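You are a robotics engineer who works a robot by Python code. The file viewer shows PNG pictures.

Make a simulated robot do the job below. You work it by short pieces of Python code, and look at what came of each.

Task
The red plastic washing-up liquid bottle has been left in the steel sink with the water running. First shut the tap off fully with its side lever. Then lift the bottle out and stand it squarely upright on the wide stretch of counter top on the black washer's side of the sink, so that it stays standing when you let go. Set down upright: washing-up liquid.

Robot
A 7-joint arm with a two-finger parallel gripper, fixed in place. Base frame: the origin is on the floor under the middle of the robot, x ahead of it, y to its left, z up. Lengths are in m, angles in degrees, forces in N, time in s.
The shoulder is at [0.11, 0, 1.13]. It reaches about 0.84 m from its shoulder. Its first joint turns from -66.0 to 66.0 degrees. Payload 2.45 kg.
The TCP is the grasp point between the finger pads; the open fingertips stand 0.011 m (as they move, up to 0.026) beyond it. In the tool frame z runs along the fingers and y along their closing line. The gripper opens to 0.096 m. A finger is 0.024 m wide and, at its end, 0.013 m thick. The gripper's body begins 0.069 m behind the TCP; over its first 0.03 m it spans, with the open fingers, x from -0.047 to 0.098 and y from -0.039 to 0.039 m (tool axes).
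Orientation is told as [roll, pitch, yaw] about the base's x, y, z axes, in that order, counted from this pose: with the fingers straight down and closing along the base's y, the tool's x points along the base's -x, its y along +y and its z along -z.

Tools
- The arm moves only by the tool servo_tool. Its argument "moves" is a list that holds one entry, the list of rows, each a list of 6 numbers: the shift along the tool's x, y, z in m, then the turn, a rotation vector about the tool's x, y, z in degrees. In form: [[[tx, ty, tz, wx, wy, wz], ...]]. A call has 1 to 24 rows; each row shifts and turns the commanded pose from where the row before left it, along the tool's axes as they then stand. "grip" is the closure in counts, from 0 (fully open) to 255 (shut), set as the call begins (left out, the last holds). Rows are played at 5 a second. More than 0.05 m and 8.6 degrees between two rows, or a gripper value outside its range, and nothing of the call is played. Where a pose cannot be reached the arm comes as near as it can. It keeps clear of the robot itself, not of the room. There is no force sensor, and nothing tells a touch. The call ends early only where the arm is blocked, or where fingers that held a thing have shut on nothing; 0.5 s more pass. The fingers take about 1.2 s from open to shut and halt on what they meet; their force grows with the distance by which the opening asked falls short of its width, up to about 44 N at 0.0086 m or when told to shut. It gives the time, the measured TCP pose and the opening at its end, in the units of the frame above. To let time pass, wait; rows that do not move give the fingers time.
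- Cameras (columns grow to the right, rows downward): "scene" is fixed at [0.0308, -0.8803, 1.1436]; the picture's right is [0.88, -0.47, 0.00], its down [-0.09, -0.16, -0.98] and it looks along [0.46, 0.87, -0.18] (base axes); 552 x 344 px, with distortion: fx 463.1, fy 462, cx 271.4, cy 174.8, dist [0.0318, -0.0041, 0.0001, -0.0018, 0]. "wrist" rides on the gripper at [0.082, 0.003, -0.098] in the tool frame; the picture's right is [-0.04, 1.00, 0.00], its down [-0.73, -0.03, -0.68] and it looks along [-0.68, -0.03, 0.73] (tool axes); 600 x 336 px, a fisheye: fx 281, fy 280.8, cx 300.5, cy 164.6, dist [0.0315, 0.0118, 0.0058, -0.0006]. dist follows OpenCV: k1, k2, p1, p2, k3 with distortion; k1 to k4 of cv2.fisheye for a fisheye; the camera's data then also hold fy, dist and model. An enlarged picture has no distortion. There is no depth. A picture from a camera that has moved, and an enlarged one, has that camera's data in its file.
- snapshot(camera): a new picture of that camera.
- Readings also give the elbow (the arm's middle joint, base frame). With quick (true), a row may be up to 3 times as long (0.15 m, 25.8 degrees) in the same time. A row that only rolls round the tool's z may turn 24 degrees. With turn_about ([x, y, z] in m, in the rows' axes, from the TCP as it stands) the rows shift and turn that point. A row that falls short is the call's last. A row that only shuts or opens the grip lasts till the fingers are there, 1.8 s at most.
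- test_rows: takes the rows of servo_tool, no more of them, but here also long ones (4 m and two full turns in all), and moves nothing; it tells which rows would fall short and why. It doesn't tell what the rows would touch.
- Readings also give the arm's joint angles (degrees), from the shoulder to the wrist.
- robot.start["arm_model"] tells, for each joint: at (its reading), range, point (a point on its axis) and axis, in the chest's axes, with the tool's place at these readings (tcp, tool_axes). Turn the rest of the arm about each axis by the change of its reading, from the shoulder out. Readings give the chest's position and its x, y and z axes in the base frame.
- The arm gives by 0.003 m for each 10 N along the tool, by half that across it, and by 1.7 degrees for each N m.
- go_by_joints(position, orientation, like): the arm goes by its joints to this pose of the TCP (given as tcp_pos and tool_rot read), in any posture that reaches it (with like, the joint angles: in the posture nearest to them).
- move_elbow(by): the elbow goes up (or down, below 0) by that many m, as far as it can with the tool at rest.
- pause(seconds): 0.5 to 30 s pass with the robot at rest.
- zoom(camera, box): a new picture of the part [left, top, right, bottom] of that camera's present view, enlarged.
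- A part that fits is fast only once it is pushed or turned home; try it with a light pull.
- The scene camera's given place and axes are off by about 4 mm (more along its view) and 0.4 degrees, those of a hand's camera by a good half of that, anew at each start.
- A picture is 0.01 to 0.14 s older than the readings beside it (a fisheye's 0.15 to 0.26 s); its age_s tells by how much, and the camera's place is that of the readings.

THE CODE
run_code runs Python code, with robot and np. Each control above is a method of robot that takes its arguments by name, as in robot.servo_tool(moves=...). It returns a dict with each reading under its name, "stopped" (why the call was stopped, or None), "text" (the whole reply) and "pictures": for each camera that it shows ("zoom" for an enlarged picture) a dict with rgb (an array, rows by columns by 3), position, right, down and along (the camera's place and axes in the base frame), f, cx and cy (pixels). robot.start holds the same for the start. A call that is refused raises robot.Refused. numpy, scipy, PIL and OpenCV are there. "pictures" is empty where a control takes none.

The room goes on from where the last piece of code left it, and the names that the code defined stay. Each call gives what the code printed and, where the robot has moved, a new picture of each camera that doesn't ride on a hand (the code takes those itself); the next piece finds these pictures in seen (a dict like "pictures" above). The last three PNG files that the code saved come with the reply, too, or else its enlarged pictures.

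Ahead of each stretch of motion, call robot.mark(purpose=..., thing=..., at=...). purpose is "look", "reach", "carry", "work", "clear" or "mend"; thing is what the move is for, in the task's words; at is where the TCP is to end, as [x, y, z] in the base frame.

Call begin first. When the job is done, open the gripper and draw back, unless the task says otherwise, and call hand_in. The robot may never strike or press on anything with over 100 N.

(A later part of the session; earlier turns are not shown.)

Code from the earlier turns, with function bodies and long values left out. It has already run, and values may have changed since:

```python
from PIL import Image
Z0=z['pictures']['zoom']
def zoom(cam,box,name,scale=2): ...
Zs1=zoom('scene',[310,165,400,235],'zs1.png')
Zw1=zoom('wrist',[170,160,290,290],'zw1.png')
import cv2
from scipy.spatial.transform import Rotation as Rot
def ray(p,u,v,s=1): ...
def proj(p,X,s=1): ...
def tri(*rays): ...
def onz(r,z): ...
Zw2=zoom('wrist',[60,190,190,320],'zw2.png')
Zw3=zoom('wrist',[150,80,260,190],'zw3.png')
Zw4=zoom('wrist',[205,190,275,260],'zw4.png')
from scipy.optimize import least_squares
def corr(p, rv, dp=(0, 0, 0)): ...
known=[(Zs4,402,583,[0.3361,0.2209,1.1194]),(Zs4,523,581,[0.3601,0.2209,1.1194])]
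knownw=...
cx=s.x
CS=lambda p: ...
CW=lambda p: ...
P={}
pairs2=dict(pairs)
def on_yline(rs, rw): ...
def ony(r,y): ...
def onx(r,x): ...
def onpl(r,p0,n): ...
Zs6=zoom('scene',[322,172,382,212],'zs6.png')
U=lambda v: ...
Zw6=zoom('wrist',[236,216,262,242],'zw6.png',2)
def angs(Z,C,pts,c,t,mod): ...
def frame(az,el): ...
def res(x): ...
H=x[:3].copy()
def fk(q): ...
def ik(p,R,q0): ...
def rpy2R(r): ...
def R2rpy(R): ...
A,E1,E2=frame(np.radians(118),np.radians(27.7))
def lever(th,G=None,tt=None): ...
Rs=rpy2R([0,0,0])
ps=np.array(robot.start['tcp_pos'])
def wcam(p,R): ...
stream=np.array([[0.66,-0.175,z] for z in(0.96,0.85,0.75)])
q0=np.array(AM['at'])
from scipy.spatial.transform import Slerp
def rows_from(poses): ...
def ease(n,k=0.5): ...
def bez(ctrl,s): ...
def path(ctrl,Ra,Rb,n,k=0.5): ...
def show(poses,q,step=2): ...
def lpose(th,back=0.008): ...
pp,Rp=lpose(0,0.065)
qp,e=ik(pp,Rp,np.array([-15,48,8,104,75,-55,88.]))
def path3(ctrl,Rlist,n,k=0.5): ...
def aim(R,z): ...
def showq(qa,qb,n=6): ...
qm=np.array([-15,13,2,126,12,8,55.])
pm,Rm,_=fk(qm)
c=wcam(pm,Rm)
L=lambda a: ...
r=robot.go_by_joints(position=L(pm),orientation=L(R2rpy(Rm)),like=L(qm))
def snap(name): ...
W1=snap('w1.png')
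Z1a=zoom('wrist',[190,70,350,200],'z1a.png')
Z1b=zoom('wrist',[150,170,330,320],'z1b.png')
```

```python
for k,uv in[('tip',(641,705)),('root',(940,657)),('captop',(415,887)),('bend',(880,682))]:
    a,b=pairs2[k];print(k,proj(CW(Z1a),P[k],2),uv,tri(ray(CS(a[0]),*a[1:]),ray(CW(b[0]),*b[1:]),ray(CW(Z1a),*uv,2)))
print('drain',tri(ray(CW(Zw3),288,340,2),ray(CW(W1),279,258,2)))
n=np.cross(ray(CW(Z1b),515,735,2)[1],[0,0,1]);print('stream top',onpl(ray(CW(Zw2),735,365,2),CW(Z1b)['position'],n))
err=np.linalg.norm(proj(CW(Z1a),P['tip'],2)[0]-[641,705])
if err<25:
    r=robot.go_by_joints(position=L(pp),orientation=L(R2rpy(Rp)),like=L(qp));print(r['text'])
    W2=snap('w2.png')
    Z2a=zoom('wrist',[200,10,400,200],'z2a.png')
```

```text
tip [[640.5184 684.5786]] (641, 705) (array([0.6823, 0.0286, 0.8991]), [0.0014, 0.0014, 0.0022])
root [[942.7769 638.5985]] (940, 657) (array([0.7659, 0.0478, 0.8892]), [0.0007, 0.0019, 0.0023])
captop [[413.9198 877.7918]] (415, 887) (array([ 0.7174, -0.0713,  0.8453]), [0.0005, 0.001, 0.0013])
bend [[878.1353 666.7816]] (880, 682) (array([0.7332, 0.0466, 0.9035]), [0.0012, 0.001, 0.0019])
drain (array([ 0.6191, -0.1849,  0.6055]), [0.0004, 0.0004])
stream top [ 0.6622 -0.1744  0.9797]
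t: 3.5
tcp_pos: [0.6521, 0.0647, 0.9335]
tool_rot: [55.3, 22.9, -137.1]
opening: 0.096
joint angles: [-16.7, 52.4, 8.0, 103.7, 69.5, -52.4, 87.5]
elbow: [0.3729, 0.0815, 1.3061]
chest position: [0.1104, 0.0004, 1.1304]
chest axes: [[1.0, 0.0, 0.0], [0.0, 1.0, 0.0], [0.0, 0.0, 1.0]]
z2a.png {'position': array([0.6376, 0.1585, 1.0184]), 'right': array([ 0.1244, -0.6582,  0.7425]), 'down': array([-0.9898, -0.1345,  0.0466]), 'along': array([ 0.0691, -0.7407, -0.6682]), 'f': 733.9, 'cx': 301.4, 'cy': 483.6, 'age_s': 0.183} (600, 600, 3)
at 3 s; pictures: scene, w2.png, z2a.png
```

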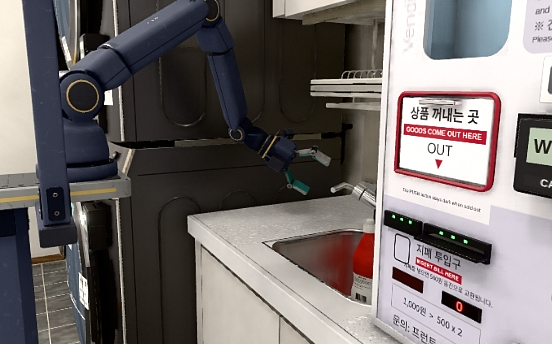

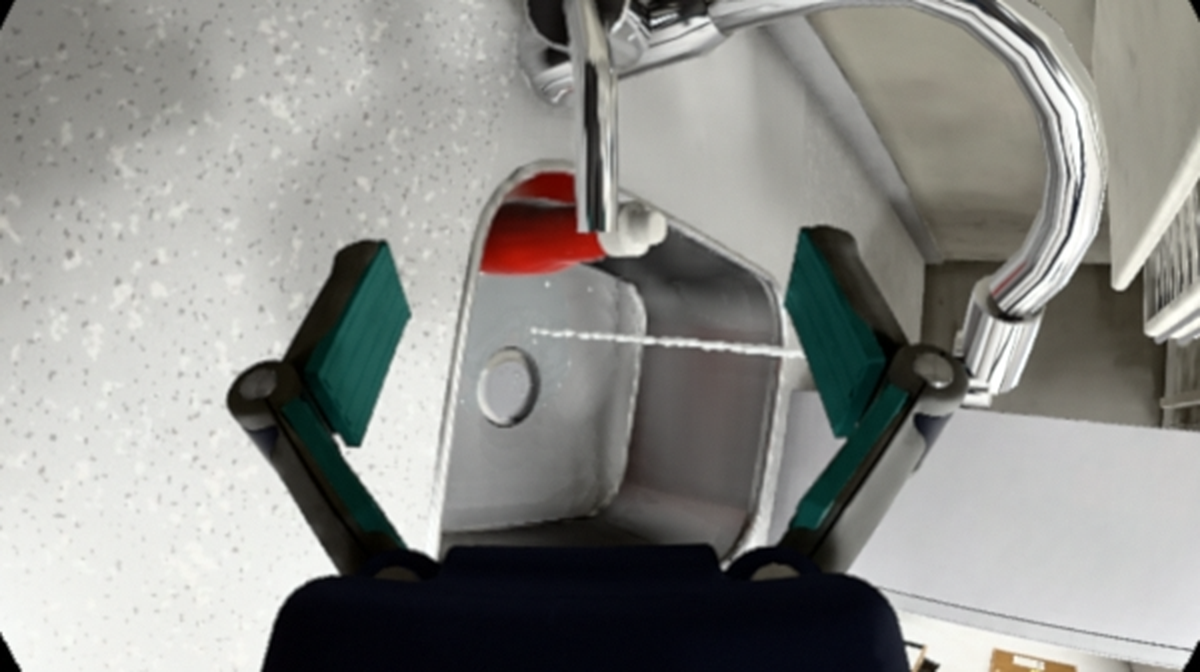

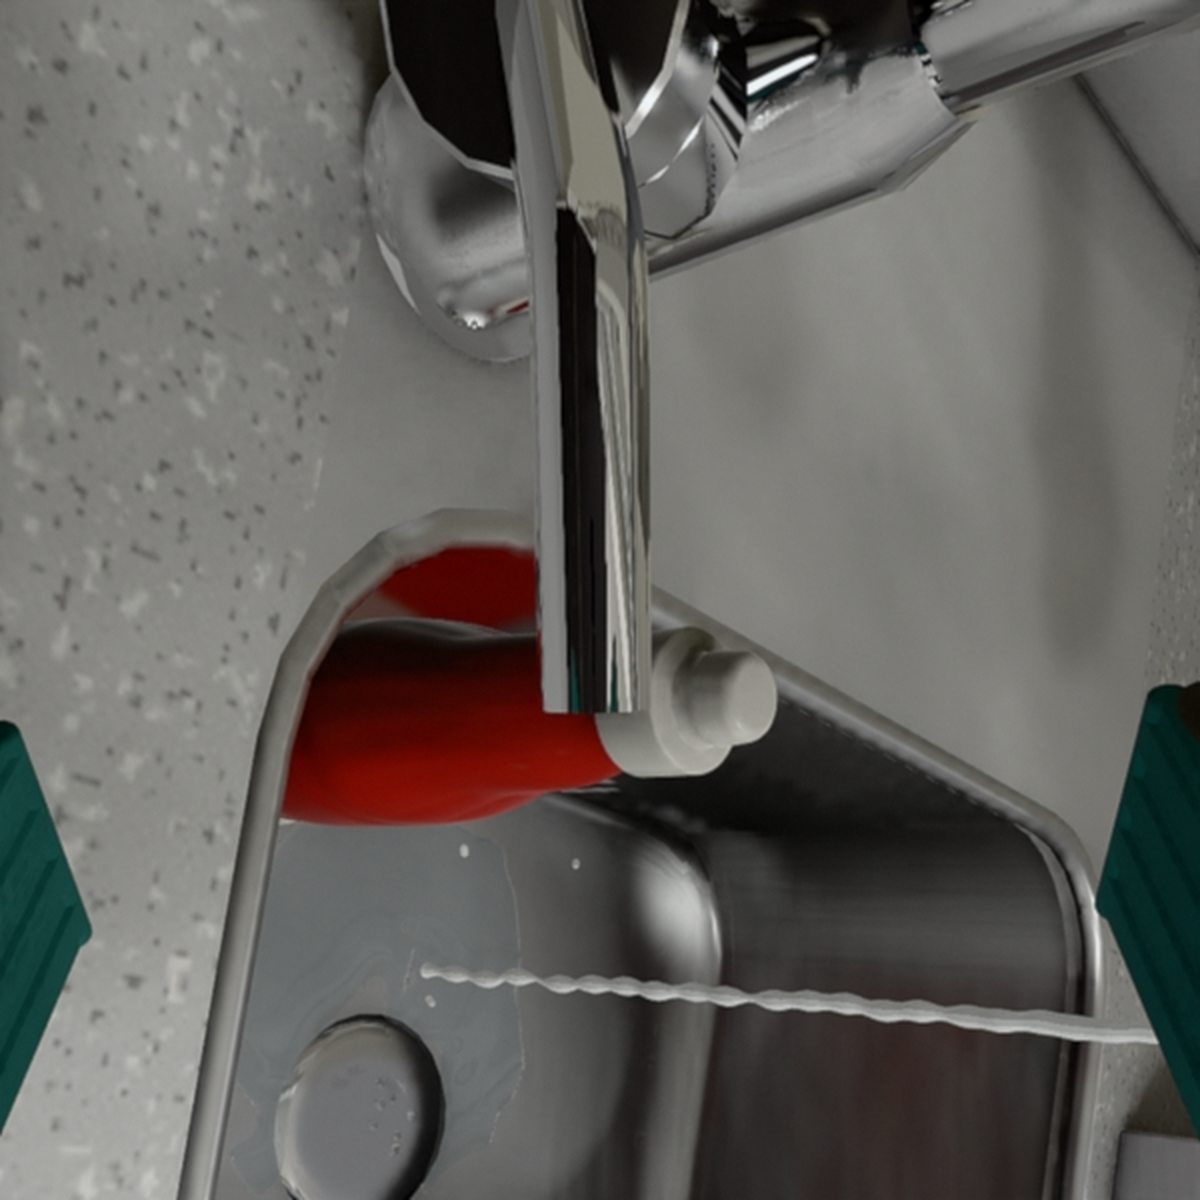

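```python
obs={'tip':[(Zs6,222,313,'s'),(Zw4,508,312,'w'),(Z1a,641,705,'w'),(Z2a,596,712,'w')],
'root':[(Zs6,607,298,'s'),(Zw6,623,597,'w'),(Z1a,940,657,'w')],
'captop':[(Zs1,701,533,'s'),(Zw1,362,335,'w'),(Z1a,415,887,'w'),(Z2a,756,697,'w')],
'sinkc':[(Z0,252,356,'s'),(Zw3,680,175,'w'),(W1,207,167,'w')]}
keys=list(obs)
def res(x):
    r=list(x[0:3]/np.radians(.3))+list(x[3:6]/.003)+list(x[6:9]/np.radians(.25))+list(x[9:12]/.002)
    for i,k in enumerate(keys):
        X=x[12+3*i:15+3*i]
        for Z,u_,v_,w in obs[k]:
            o,d=ray(corr(Z,x[:3],x[3:6]) if w=='s' else corr(Z,x[6:9],x[9:12]),u_,v_,2);r+=list(np.cross(X-o,d)/.0008)
    for p,u_,v_,X in known: r+=list((proj(corr(p,x[:3],x[3:6]),X,2)[0]-[u_,v_])/8)
    for p,u_,v_,X in knownw: r+=list((proj(corr(p,x[6:9],x[9:12]),X,2)[0]-[u_,v_])/8)
    return np.array(r)
s=least_squares(res,np.r_[cx,np.concatenate([P[k] for k in keys])],x_scale=.003);cx=s.x[:12]
print(np.degrees(cx[:3]),cx[3:6],np.degrees(cx[6:9]),cx[9:],s.cost)
for i,k in enumerate(keys):P[k]=s.x[12+3*i:15+3*i];print(k,P[k])
P['bend'],e=tri(ray(CS(Zs6),428,225,2),ray(CW(Zw4),722,585,2),ray(CW(Z1a),880,682,2),ray(CW(Z2a),587,235,2));print(P['bend'],e)
H=P['root'].copy()
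def circ(c,a,r,n=32):
    e1=U(np.cross([0.01,0,1],a));e2=np.cross(a,e1);ph=np.linspace(0,2*np.pi,n,endpoint=False)
    return c+r*(np.outer(np.cos(ph),e1)+np.outer(np.sin(ph),e2))
def over(Z,X,s=2):
    im=cv2.resize(np.ascontiguousarray(Z['rgb']),None,fx=s,fy=s,interpolation=cv2.INTER_CUBIC)
    for u_,v_ in proj(Z,X,s):
        if abs(u_)<1e4 and abs(v_)<1e4:cv2.circle(im,(int(round(u_)),int(round(v_))),2,(0,255,0),-1)
    return im
X=np.vstack([circ(H-A*d,A,0.0195) for d in(0,0.024,0.05)])
Image.fromarray(over(CS(Zs6),X)).save('o1.png')
Image.fromarray(np.hstack([over(CW(Z1a),X)[500:950,600:1100],over(CW(Z2a),X)[0:450,330:830],over(CW(Zw6),X)[350:800,170:770]])).save('o2.png')
Z2b=zoom('wrist',[250,140,410,200],'z2b.png')
```

```text
[-0.1303 -0.1882  0.1427] [-0.0013  0.0016 -0.0002] [ 0.0369 -0.1167 -0.4122] [ 0.0018  0.0006 -0.0013] 16.525961036813513
tip [0.6816 0.0286 0.8977]
root [0.7658 0.048  0.8875]
captop [ 0.7159 -0.0717  0.8446]
sinkc [0.4768 0.0096 0.8022]
[0.7318 0.047  0.9025] [0.0008, 0.0003, 0.0011, 0.0004]
z2b.png {'position': array([0.6376, 0.1585, 1.0184]), 'right': array([ 0.1244, -0.6582,  0.7425]), 'down': array([-0.9898, -0.1345,  0.0466]), 'along': array([ 0.0691, -0.7407, -0.6682]), 'f': 1012.1, 'cx': 184.3, 'cy': 279.2, 'age_s': 0.183} (600, 600, 3)
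at 3 s; pictures: o1.png, o2.png, z2b.png
```

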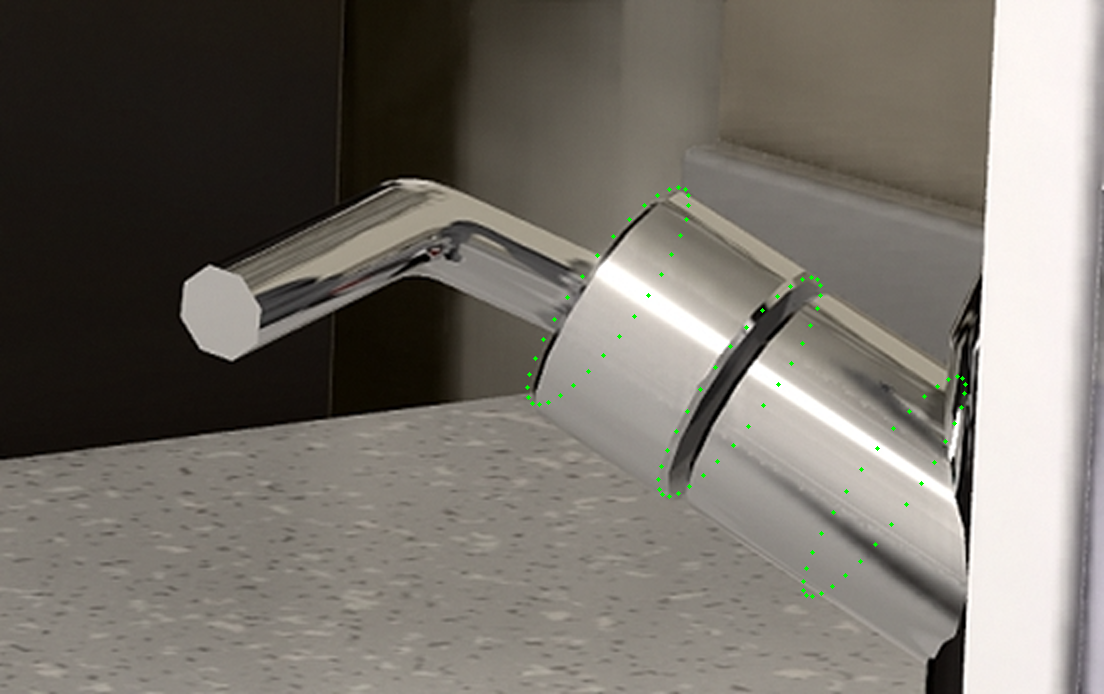

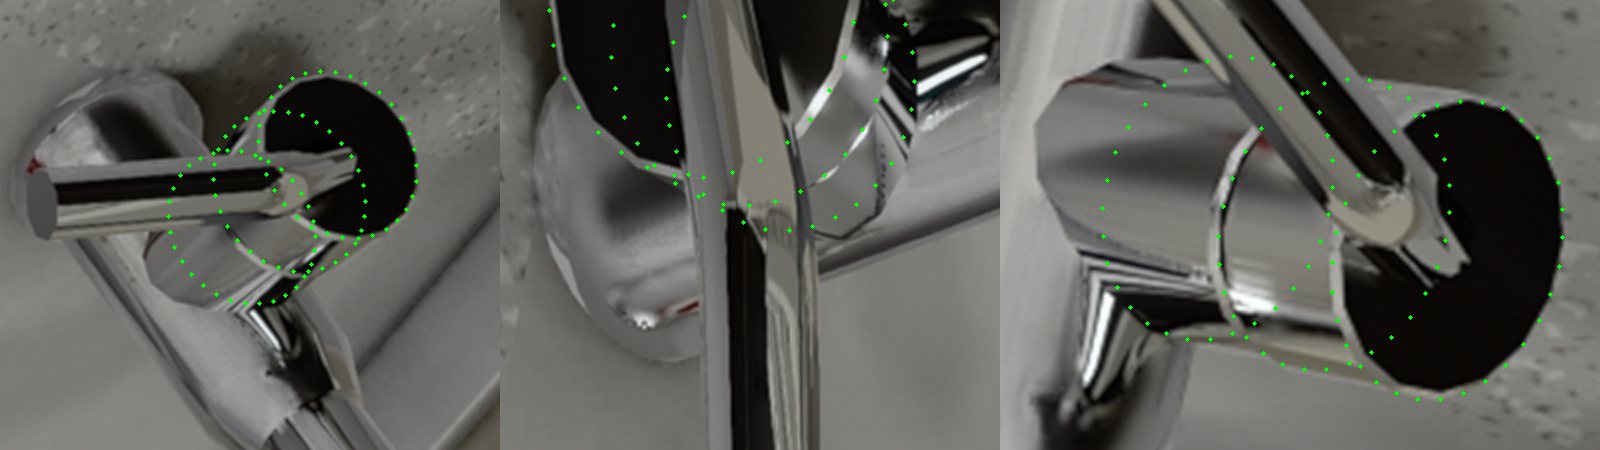

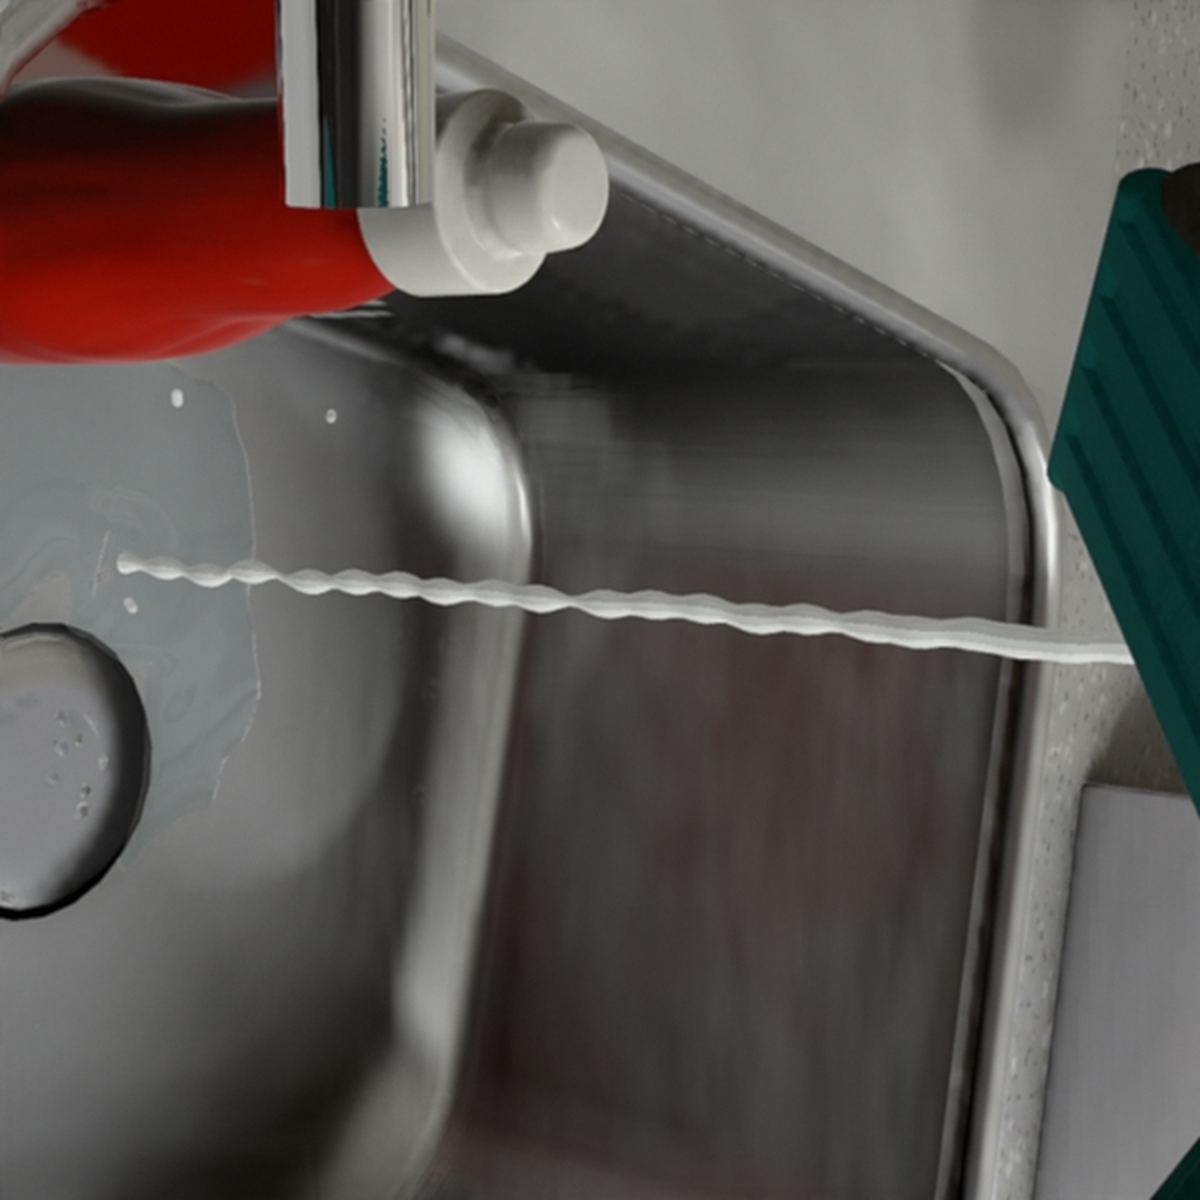

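```python
t=U(P['tip']-P['bend']);G0=P['tip']-t*0.016
def cur(r):return np.array(r['tcp_pos']),rpy2R(r['tool_rot'])
p,R=cur(r);pg,Rg=lpose(0)
r=robot.servo_tool(moves=[rows_from(path([p,pg],R,Rg,5,0.6))],grip=175);print(r['text'])
r=robot.servo_tool(moves=[[[0]*6]],grip=222);print(r['text']);print(pg,R2rpy(Rg))
W3=snap('w3.png')
Z3=zoom('wrist',[330,120,510,260],'z3.png',1)
Zs8=zoom('scene',[290,135,390,215],'zs8.png')
```

```text
t: 4.9
tcp_pos: [0.6923, 0.038, 0.9026]
tool_rot: [55.7, 22.4, -136.7]
opening: 0.0303
joint angles: [-13.5, 59.5, 5.8, 94.8, 66.0, -48.5, 86.0]
elbow: [0.394, 0.0726, 1.2704]
joints allow a turn about the tool's z of: [150.0, -360.0]
chest position: [0.1104, 0.0004, 1.1304]
chest axes: [[1.0, 0.0, 0.0], [0.0, 1.0, 0.0], [0.0, 0.0, 1.0]]
t: 5.6
tcp_pos: [0.6914, 0.036, 0.9027]
tool_rot: [55.7, 22.4, -136.8]
opening: 0.0131
joint angles: [-13.5, 59.4, 5.8, 94.9, 65.9, -48.5, 86.1]
elbow: [0.394, 0.0726, 1.2704]
joints allow a turn about the tool's z of: [150.0, -360.0]
chest position: [0.1104, 0.0004, 1.1304]
chest axes: [[1.0, 0.0, 0.0], [0.0, 1.0, 0.0], [0.0, 0.0, 1.0]]
[0.6908 0.0377 0.9033] [  55.564    22.5434 -136.7331]
z3.png {'position': array([0.6764, 0.1309, 0.9858]), 'right': array([ 0.1292, -0.6486,  0.75  ]), 'down': array([-0.9893, -0.1362,  0.0527]), 'along': array([ 0.068 , -0.7488, -0.6592]), 'f': 724.4, 'cx': -76.6, 'cy': 215.5, 'age_s': 0.185} (600, 600, 3)
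zs8.png {'position': array([ 0.0308, -0.8803,  1.1436]), 'right': array([ 0.8818, -0.4715,  0.    ]), 'down': array([-0.0851, -0.1592, -0.9836]), 'along': array([ 0.4638,  0.8674, -0.1806]), 'f': 2003.9, 'cx': -20.6, 'cy': 172.3, 'age_s': 0.057} (347, 552, 3)
at 6 s; pictures: scene, w3.png, z3.png, zs8.png
```

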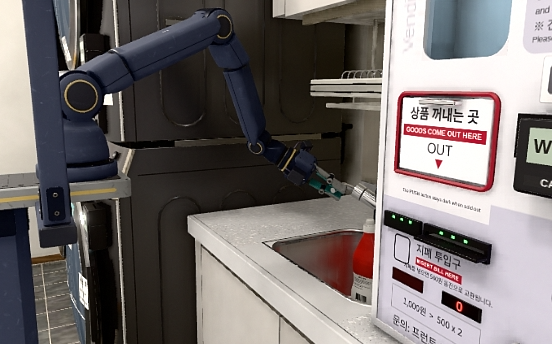

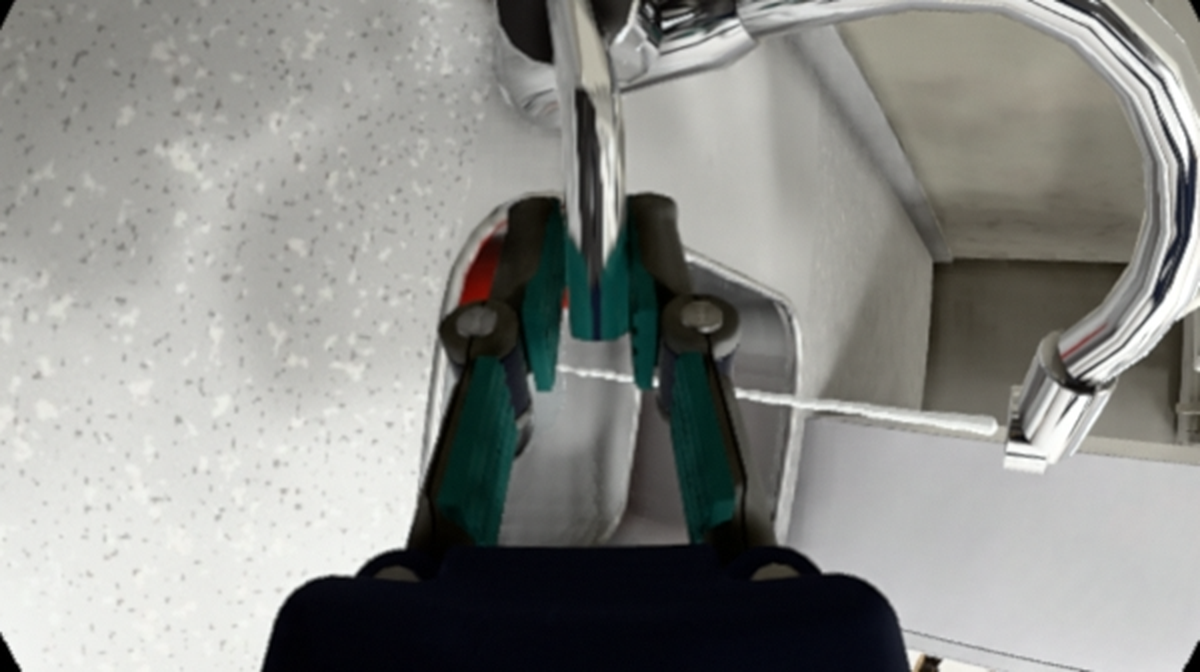

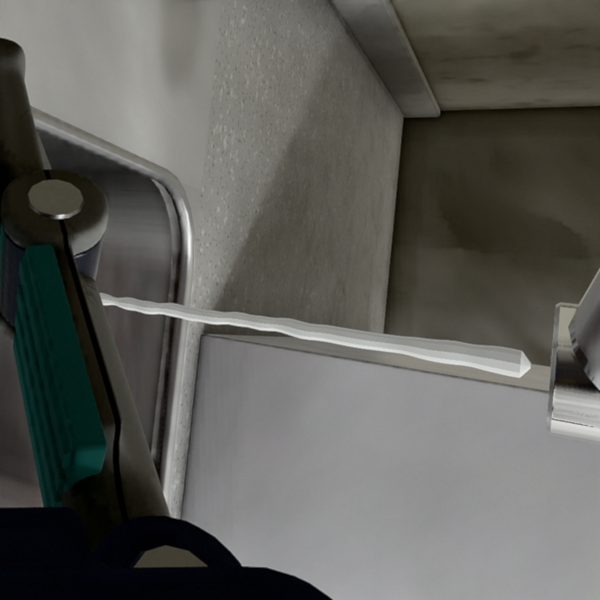

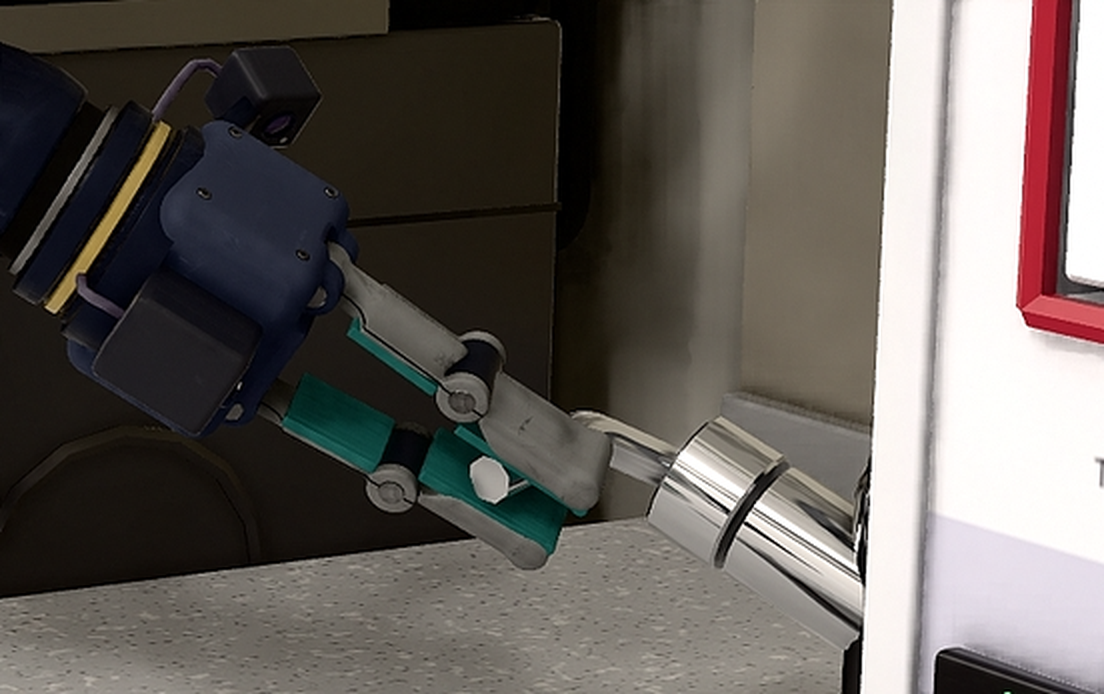

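```python
ST=np.array([0.661,-0.175,0])
def rect(Z):
    Z=CW(Z);d=ST-Z['position'];d[2]=0;d=U(d);s_=np.array([d[1],-d[0],0])
    zz,ss=np.meshgrid(np.arange(0.78,1.03,0.00025),np.arange(-0.025,0.025,0.00025))
    X=ST+ss.reshape(-1,1)*s_+zz.reshape(-1,1)*[0,0,1]
    uv=proj(Z,X).reshape(zz.shape+(2,)).astype(np.float32)
    return cv2.remap(np.ascontiguousarray(Z['rgb']),uv[...,0],uv[...,1],cv2.INTER_CUBIC)
def streampic(W):
    uv=proj(CW(W),[ST+[0,0,.78],ST+[0,0,1.03]]);lo=np.maximum(uv.min(0)-20,0);hi=np.minimum(uv.max(0)+20,[599,335])
    return rect(robot.zoom(camera='wrist',box=[int(lo[0]),int(lo[1]),int(hi[0]),int(hi[1])])['pictures']['zoom'])
strips=[streampic(W3)]
def turn(a,b,n):
    r=robot.servo_tool(moves=[rows_from([lpose(a+(b-a)*s) for s in ease(n,0.3)])]);print(r['text'])
    p,R=cur(r);pc,Rc=lpose(b);print('err tool',Rc.T@(p-pc),np.degrees(Rot.from_matrix(Rc.T@R).as_rotvec()))
    W=snap('w.png');strips.append(streampic(W));Image.fromarray(np.vstack(strips)).save('strips.png')
    Z=robot.zoom(camera='scene',box=[305,145,385,205])['pictures']['zoom']
    Image.fromarray(over(CS(Z),np.array([lever(x,P['tip'])[0] for x in np.arange(0,91,5)]))).save('zs.png')
    return r,W,Z
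robot.mark(purpose='work',thing="tap's side lever",at=L(lpose(15)[0]))
r,W4,Zs9=turn(0,15,4)
```

```text
t: 6.9
tcp_pos: [0.6964, 0.031, 0.9168]
tool_rot: [58.6, 8.3, -127.4]
opening: 0.0138
joint angles: [-15.0, 57.5, 2.7, 94.8, 67.8, -45.8, 68.3]
elbow: [0.3884, 0.077, 1.2777]
joints allow a turn about the tool's z of: [170.0, -360.0]
chest position: [0.1104, 0.0003, 1.1304]
chest axes: [[1.0, 0.0, 0.0], [0.0, 1.0, 0.0], [0.0, 0.0, 1.0]]
err tool [-0.0011 -0.0015  0.0011] [-0.496  -0.2265  0.1732]
at 7 s; pictures: scene, w.png, strips.png, zs.png
```

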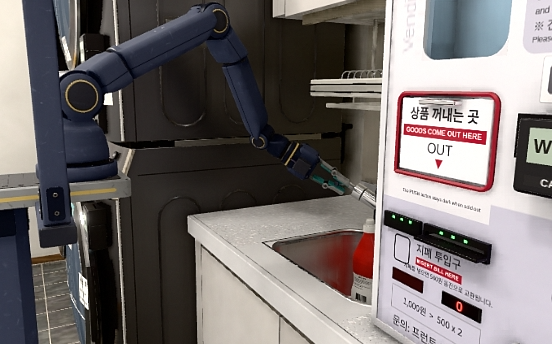

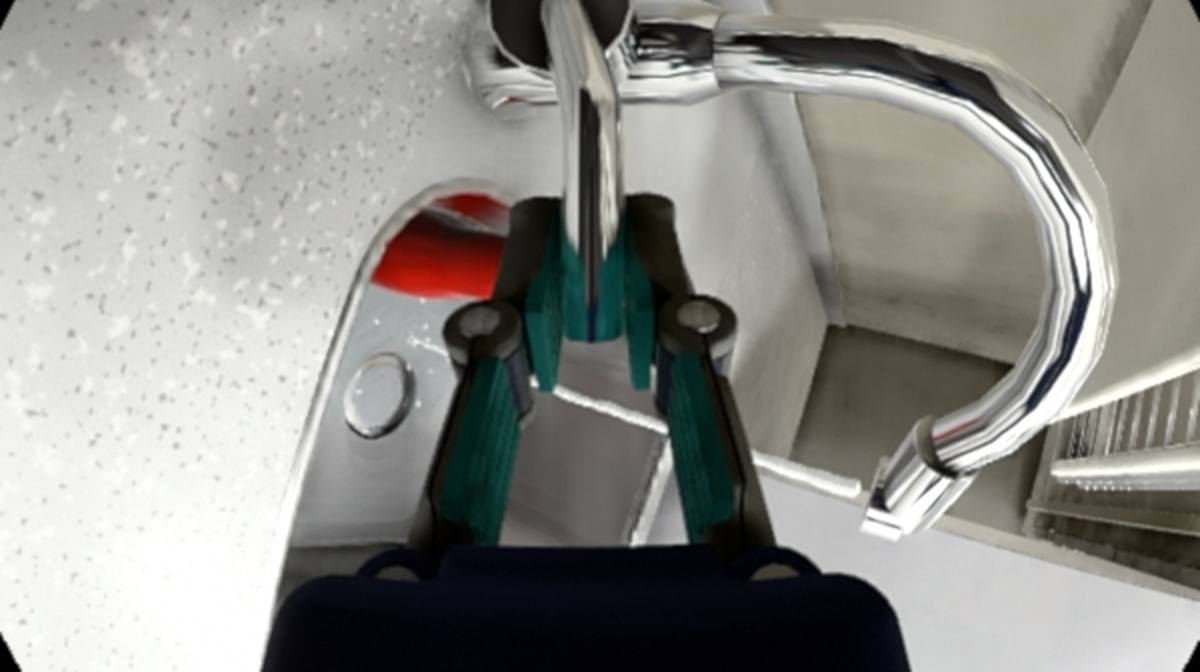

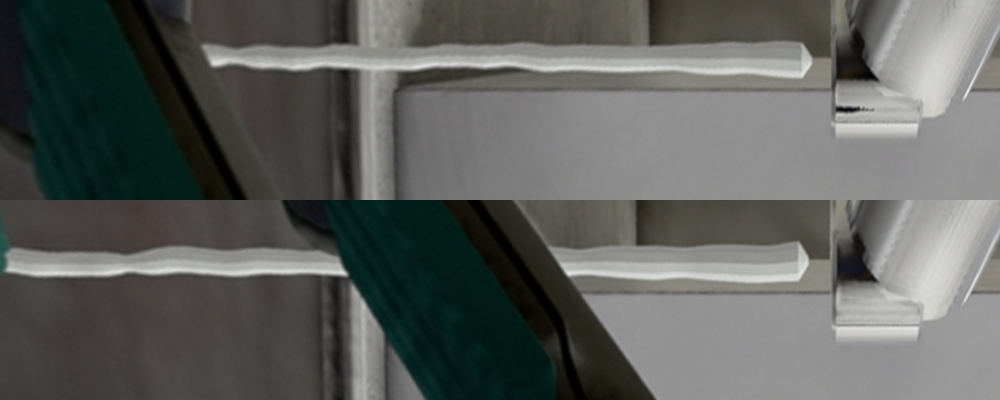

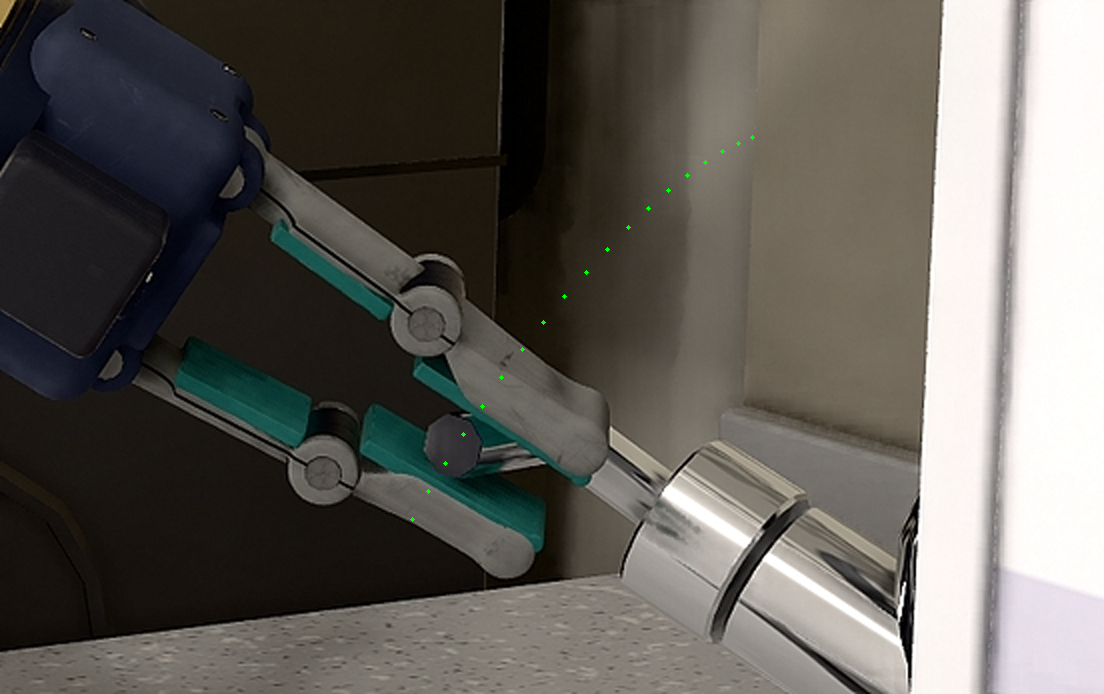

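```python
def widths(S,cols):
    g=S.astype(float).mean(2);out=[]
    for a,b in cols:
        w=[]
        for c in range(a,b,4):
            pr=g[20:100,c:c+4].mean(1);d=np.gradient(pr);pk=np.argmax(pr)
            bg=np.median(pr[:12]);i=np.argmax(pr>bg+22);j=pk+np.argmin(d[pk:pk+20]);w.append(j-i)
        out.append(round(float(np.mean(w)),1))
    return out
for S in strips:print(widths(S,[(220,330),(660,730),(740,795)]))
robot.mark(purpose='work',thing="tap's side lever",at=L(lpose(-24)[0]))
r,W5,Zs10=turn(15,-24,8)
Z=robot.zoom(camera='scene',box=[300,165,385,225])['pictures']['zoom']
Image.fromarray(over(CS(Z),np.array([lever(x,P['tip'])[0] for x in np.arange(-60,1,5)]))).save('zs.png')
print(widths(strips[-1],[(220,330),(660,730),(740,795)]))
```

```text
[20.9, 28.6, 33.5]
[30.6, 33.4, 37.6]
t: 8.9
tcp_pos: [0.69, 0.0519, 0.8784]
tool_rot: [45.2, 42.5, -155.6]
opening: 0.0136
joint angles: [-11.8, 63.8, 10.5, 92.6, 63.6, -52.8, 111.9]
elbow: [0.4012, 0.068, 1.2502]
joints allow a turn about the tool's z of: [120.0, -300.0]
chest position: [0.1104, 0.0004, 1.1304]
chest axes: [[1.0, 0.0, 0.0], [0.0, 1.0, 0.0], [0.0, 0.0, 1.0]]
err tool [ 0.0001 -0.0006  0.0004] [0.0632 0.2842 0.0356]
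[19.4, 24.6, 8.9]
at 10 s; pictures: scene, w.png, strips.png, zs.png
```

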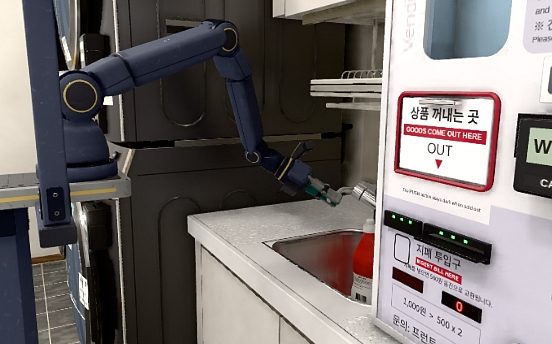

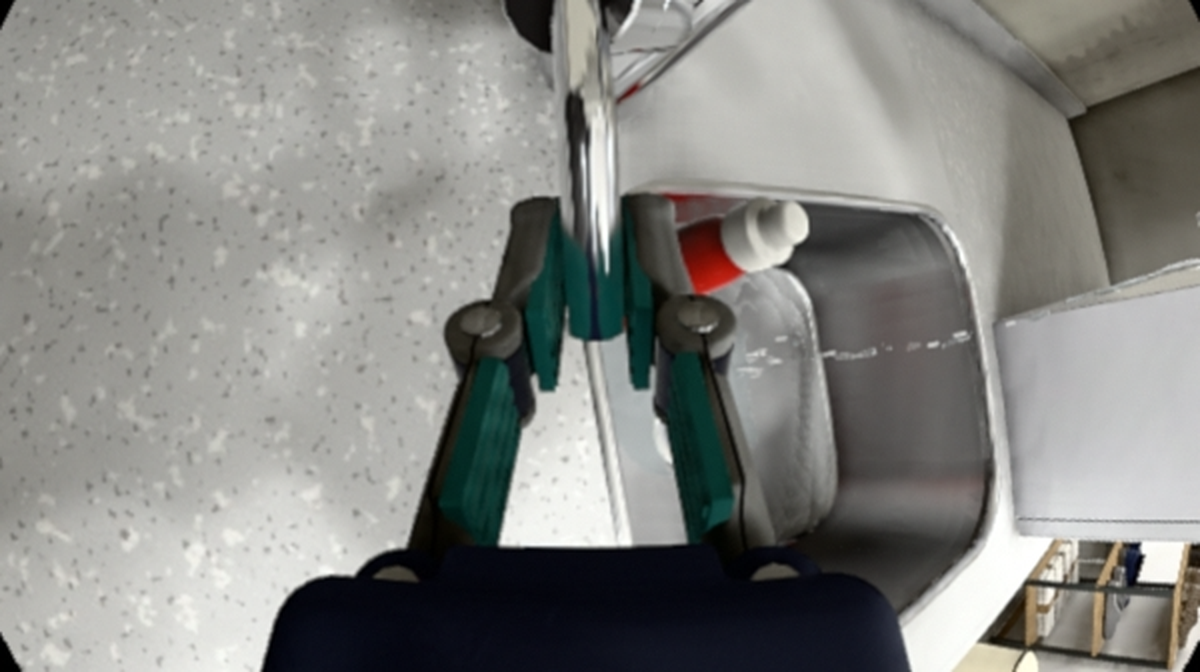

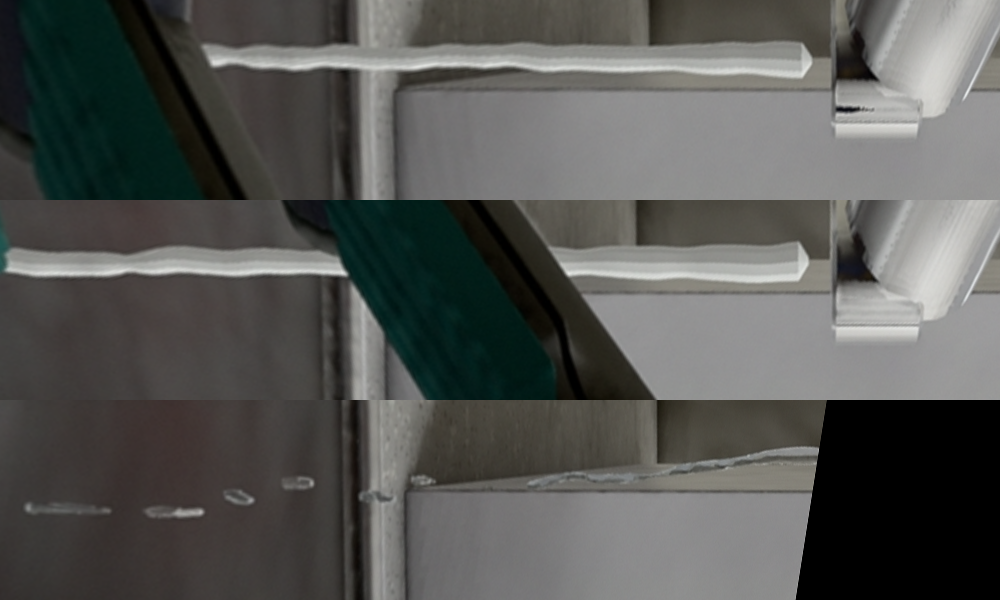

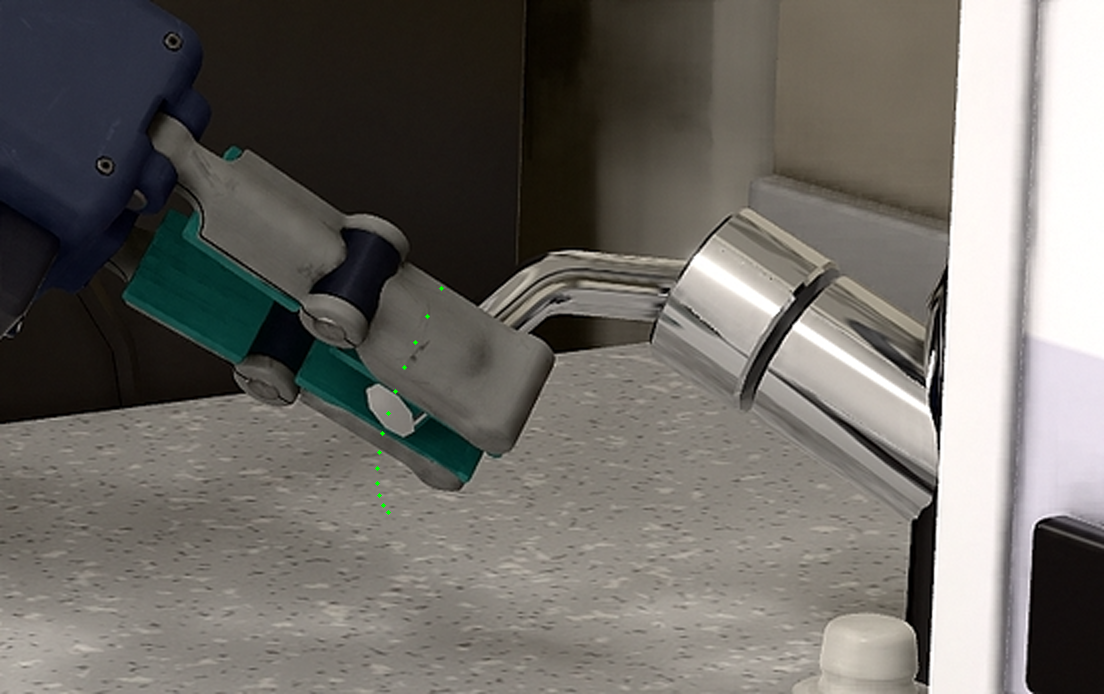

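```python
robot.mark(purpose='work',thing="tap's side lever",at=L(lpose(-33)[0]))
r,W6,_=turn(-24,-33,4)
def levpic():
    Z=robot.zoom(camera='scene',box=[300,165,385,225])['pictures']['zoom']
    Image.fromarray(over(CS(Z),np.array([lever(x,P['tip'])[0] for x in np.arange(-60,1,5)]))).save('zs.png');return Z
Z33=levpic()
```

```text
t: 11.2
tcp_pos: [0.6922, 0.058, 0.8721]
tool_rot: [39.0, 48.1, -164.7]
opening: 0.0145
joint angles: [-11.4, 65.4, 12.1, 90.8, 64.0, -54.1, 118.9]
elbow: [0.4066, 0.0669, 1.2413]
joints allow a turn about the tool's z of: [110.0, -300.0]
chest position: [0.1103, 0.0003, 1.1304]
chest axes: [[1.0, 0.0, 0.0001], [0.0, 1.0, 0.0001], [-0.0001, -0.0001, 1.0]]
err tool [ 0.0014  0.0003 -0.0007] [-0.1871  0.147  -0.3272]
at 11 s; pictures: scene, w.png, strips.png, zs.png
```

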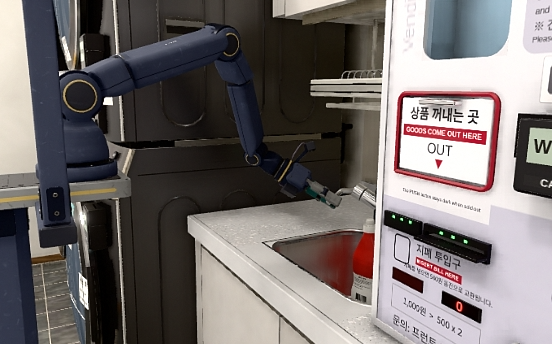

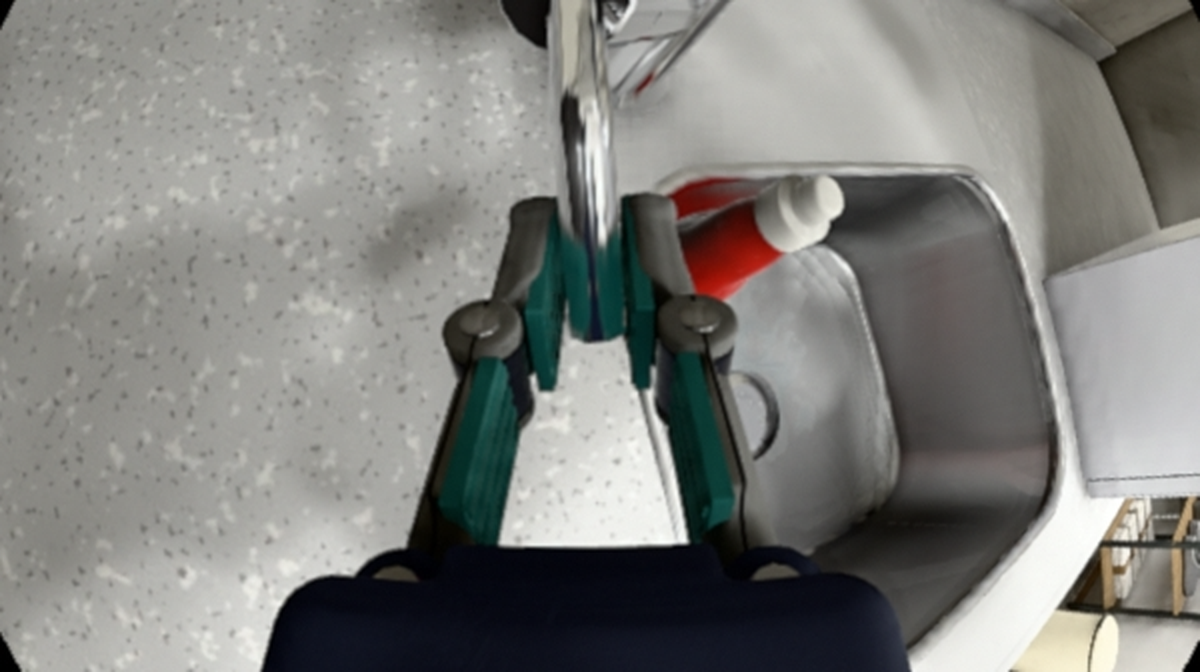

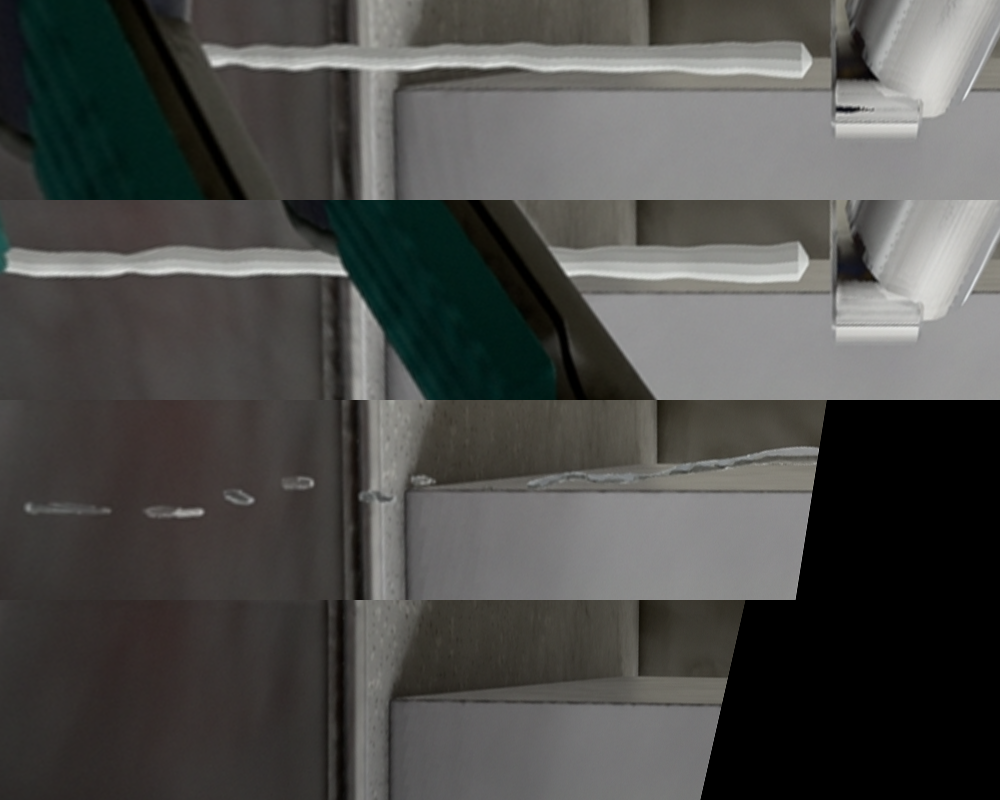

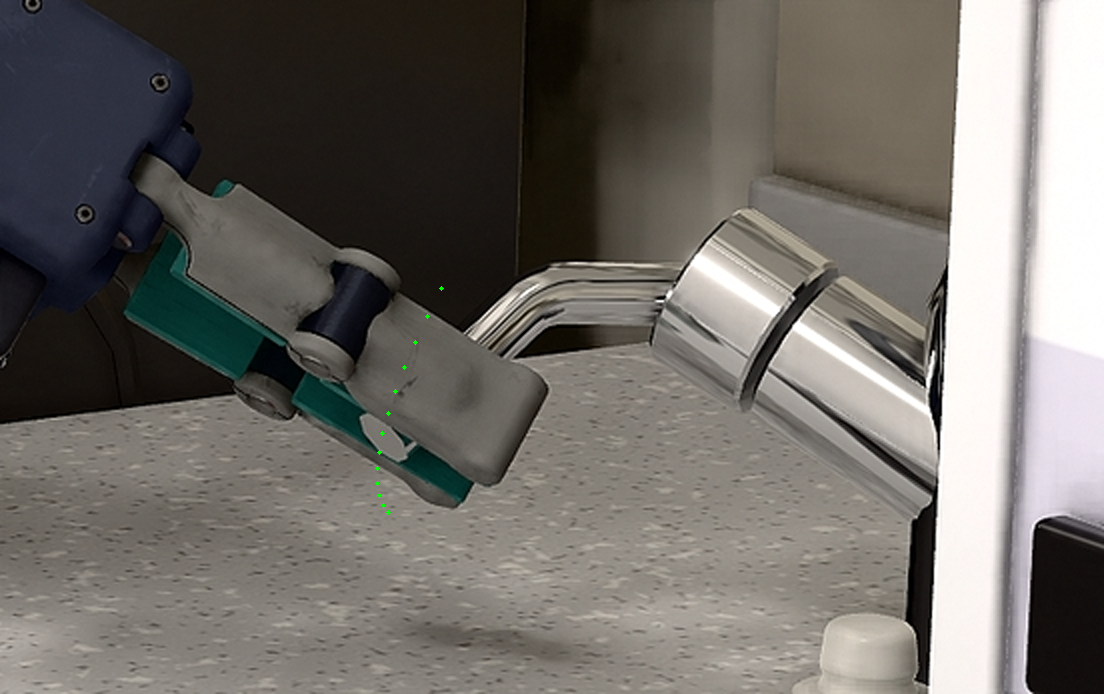

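```python
robot.mark(purpose='work',thing="tap's side lever",at=L(lpose(-36)[0]))
strips=strips[-1:]
r,W7,_=turn(-33,-36,2)
Z36=levpic()
a=cv2.resize(np.ascontiguousarray(Z33['rgb'][100:260,160:360]),None,fx=4,fy=4,interpolation=cv2.INTER_CUBIC)
b=cv2.resize(np.ascontiguousarray(Z36['rgb'][100:260,160:360]),None,fx=4,fy=4,interpolation=cv2.INTER_CUBIC)
Image.fromarray(np.hstack([a,b])).save('cmp.png')
for Z in(Z33,Z36):
    g=Z['rgb'][120:175,285:300].astype(float).mean((1,2));print(g.round())
```

```text
t: 11.9
tcp_pos: [0.6927, 0.0579, 0.8719]
tool_rot: [37.0, 49.8, -168.0]
opening: 0.0157
joint angles: [-11.2, 65.7, 12.5, 90.3, 64.1, -54.7, 121.2]
elbow: [0.4092, 0.0664, 1.2391]
joints allow a turn about the tool's z of: [100.0, -310.0]
chest position: [0.1101, 0.0002, 1.1304]
chest axes: [[1.0, 0.0, 0.0003], [0.0, 1.0, 0.0001], [-0.0003, -0.0001, 1.0]]
err tool [ 0.0026  0.0033 -0.0014] [-0.6684  0.1747 -0.4548]
[ 21.  21.  22.  22.  21.  22.  21.  22.  24.  19.   7. 181. 153.  63.
 101. 128. 123. 122. 132. 124.  31. 115. 137. 119. 132. 153. 138. 134.
 159. 102. 111. 149. 134. 132. 131. 137. 128. 116. 114. 117. 121. 151.
  38.  15.  29.  25.  25.  23.  21.  22.  21.  19.  21.  11.  29.]
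[ 22.  21.  22.  22.  22.  21.  22.  22.  23.  19.   7. 186. 152.  63.
 104. 129. 123. 122. 133. 126.  31. 115. 139. 120. 132. 153. 138. 134.
 159. 102. 111. 149. 134. 132. 131. 137. 129. 116. 110. 116. 122. 152.
  39.  14.  29.  25.  25.  22.  21.  22.  21.  18.  21.  11.  29.]
at 12 s; pictures: scene, strips.png, zs.png, cmp.png
```

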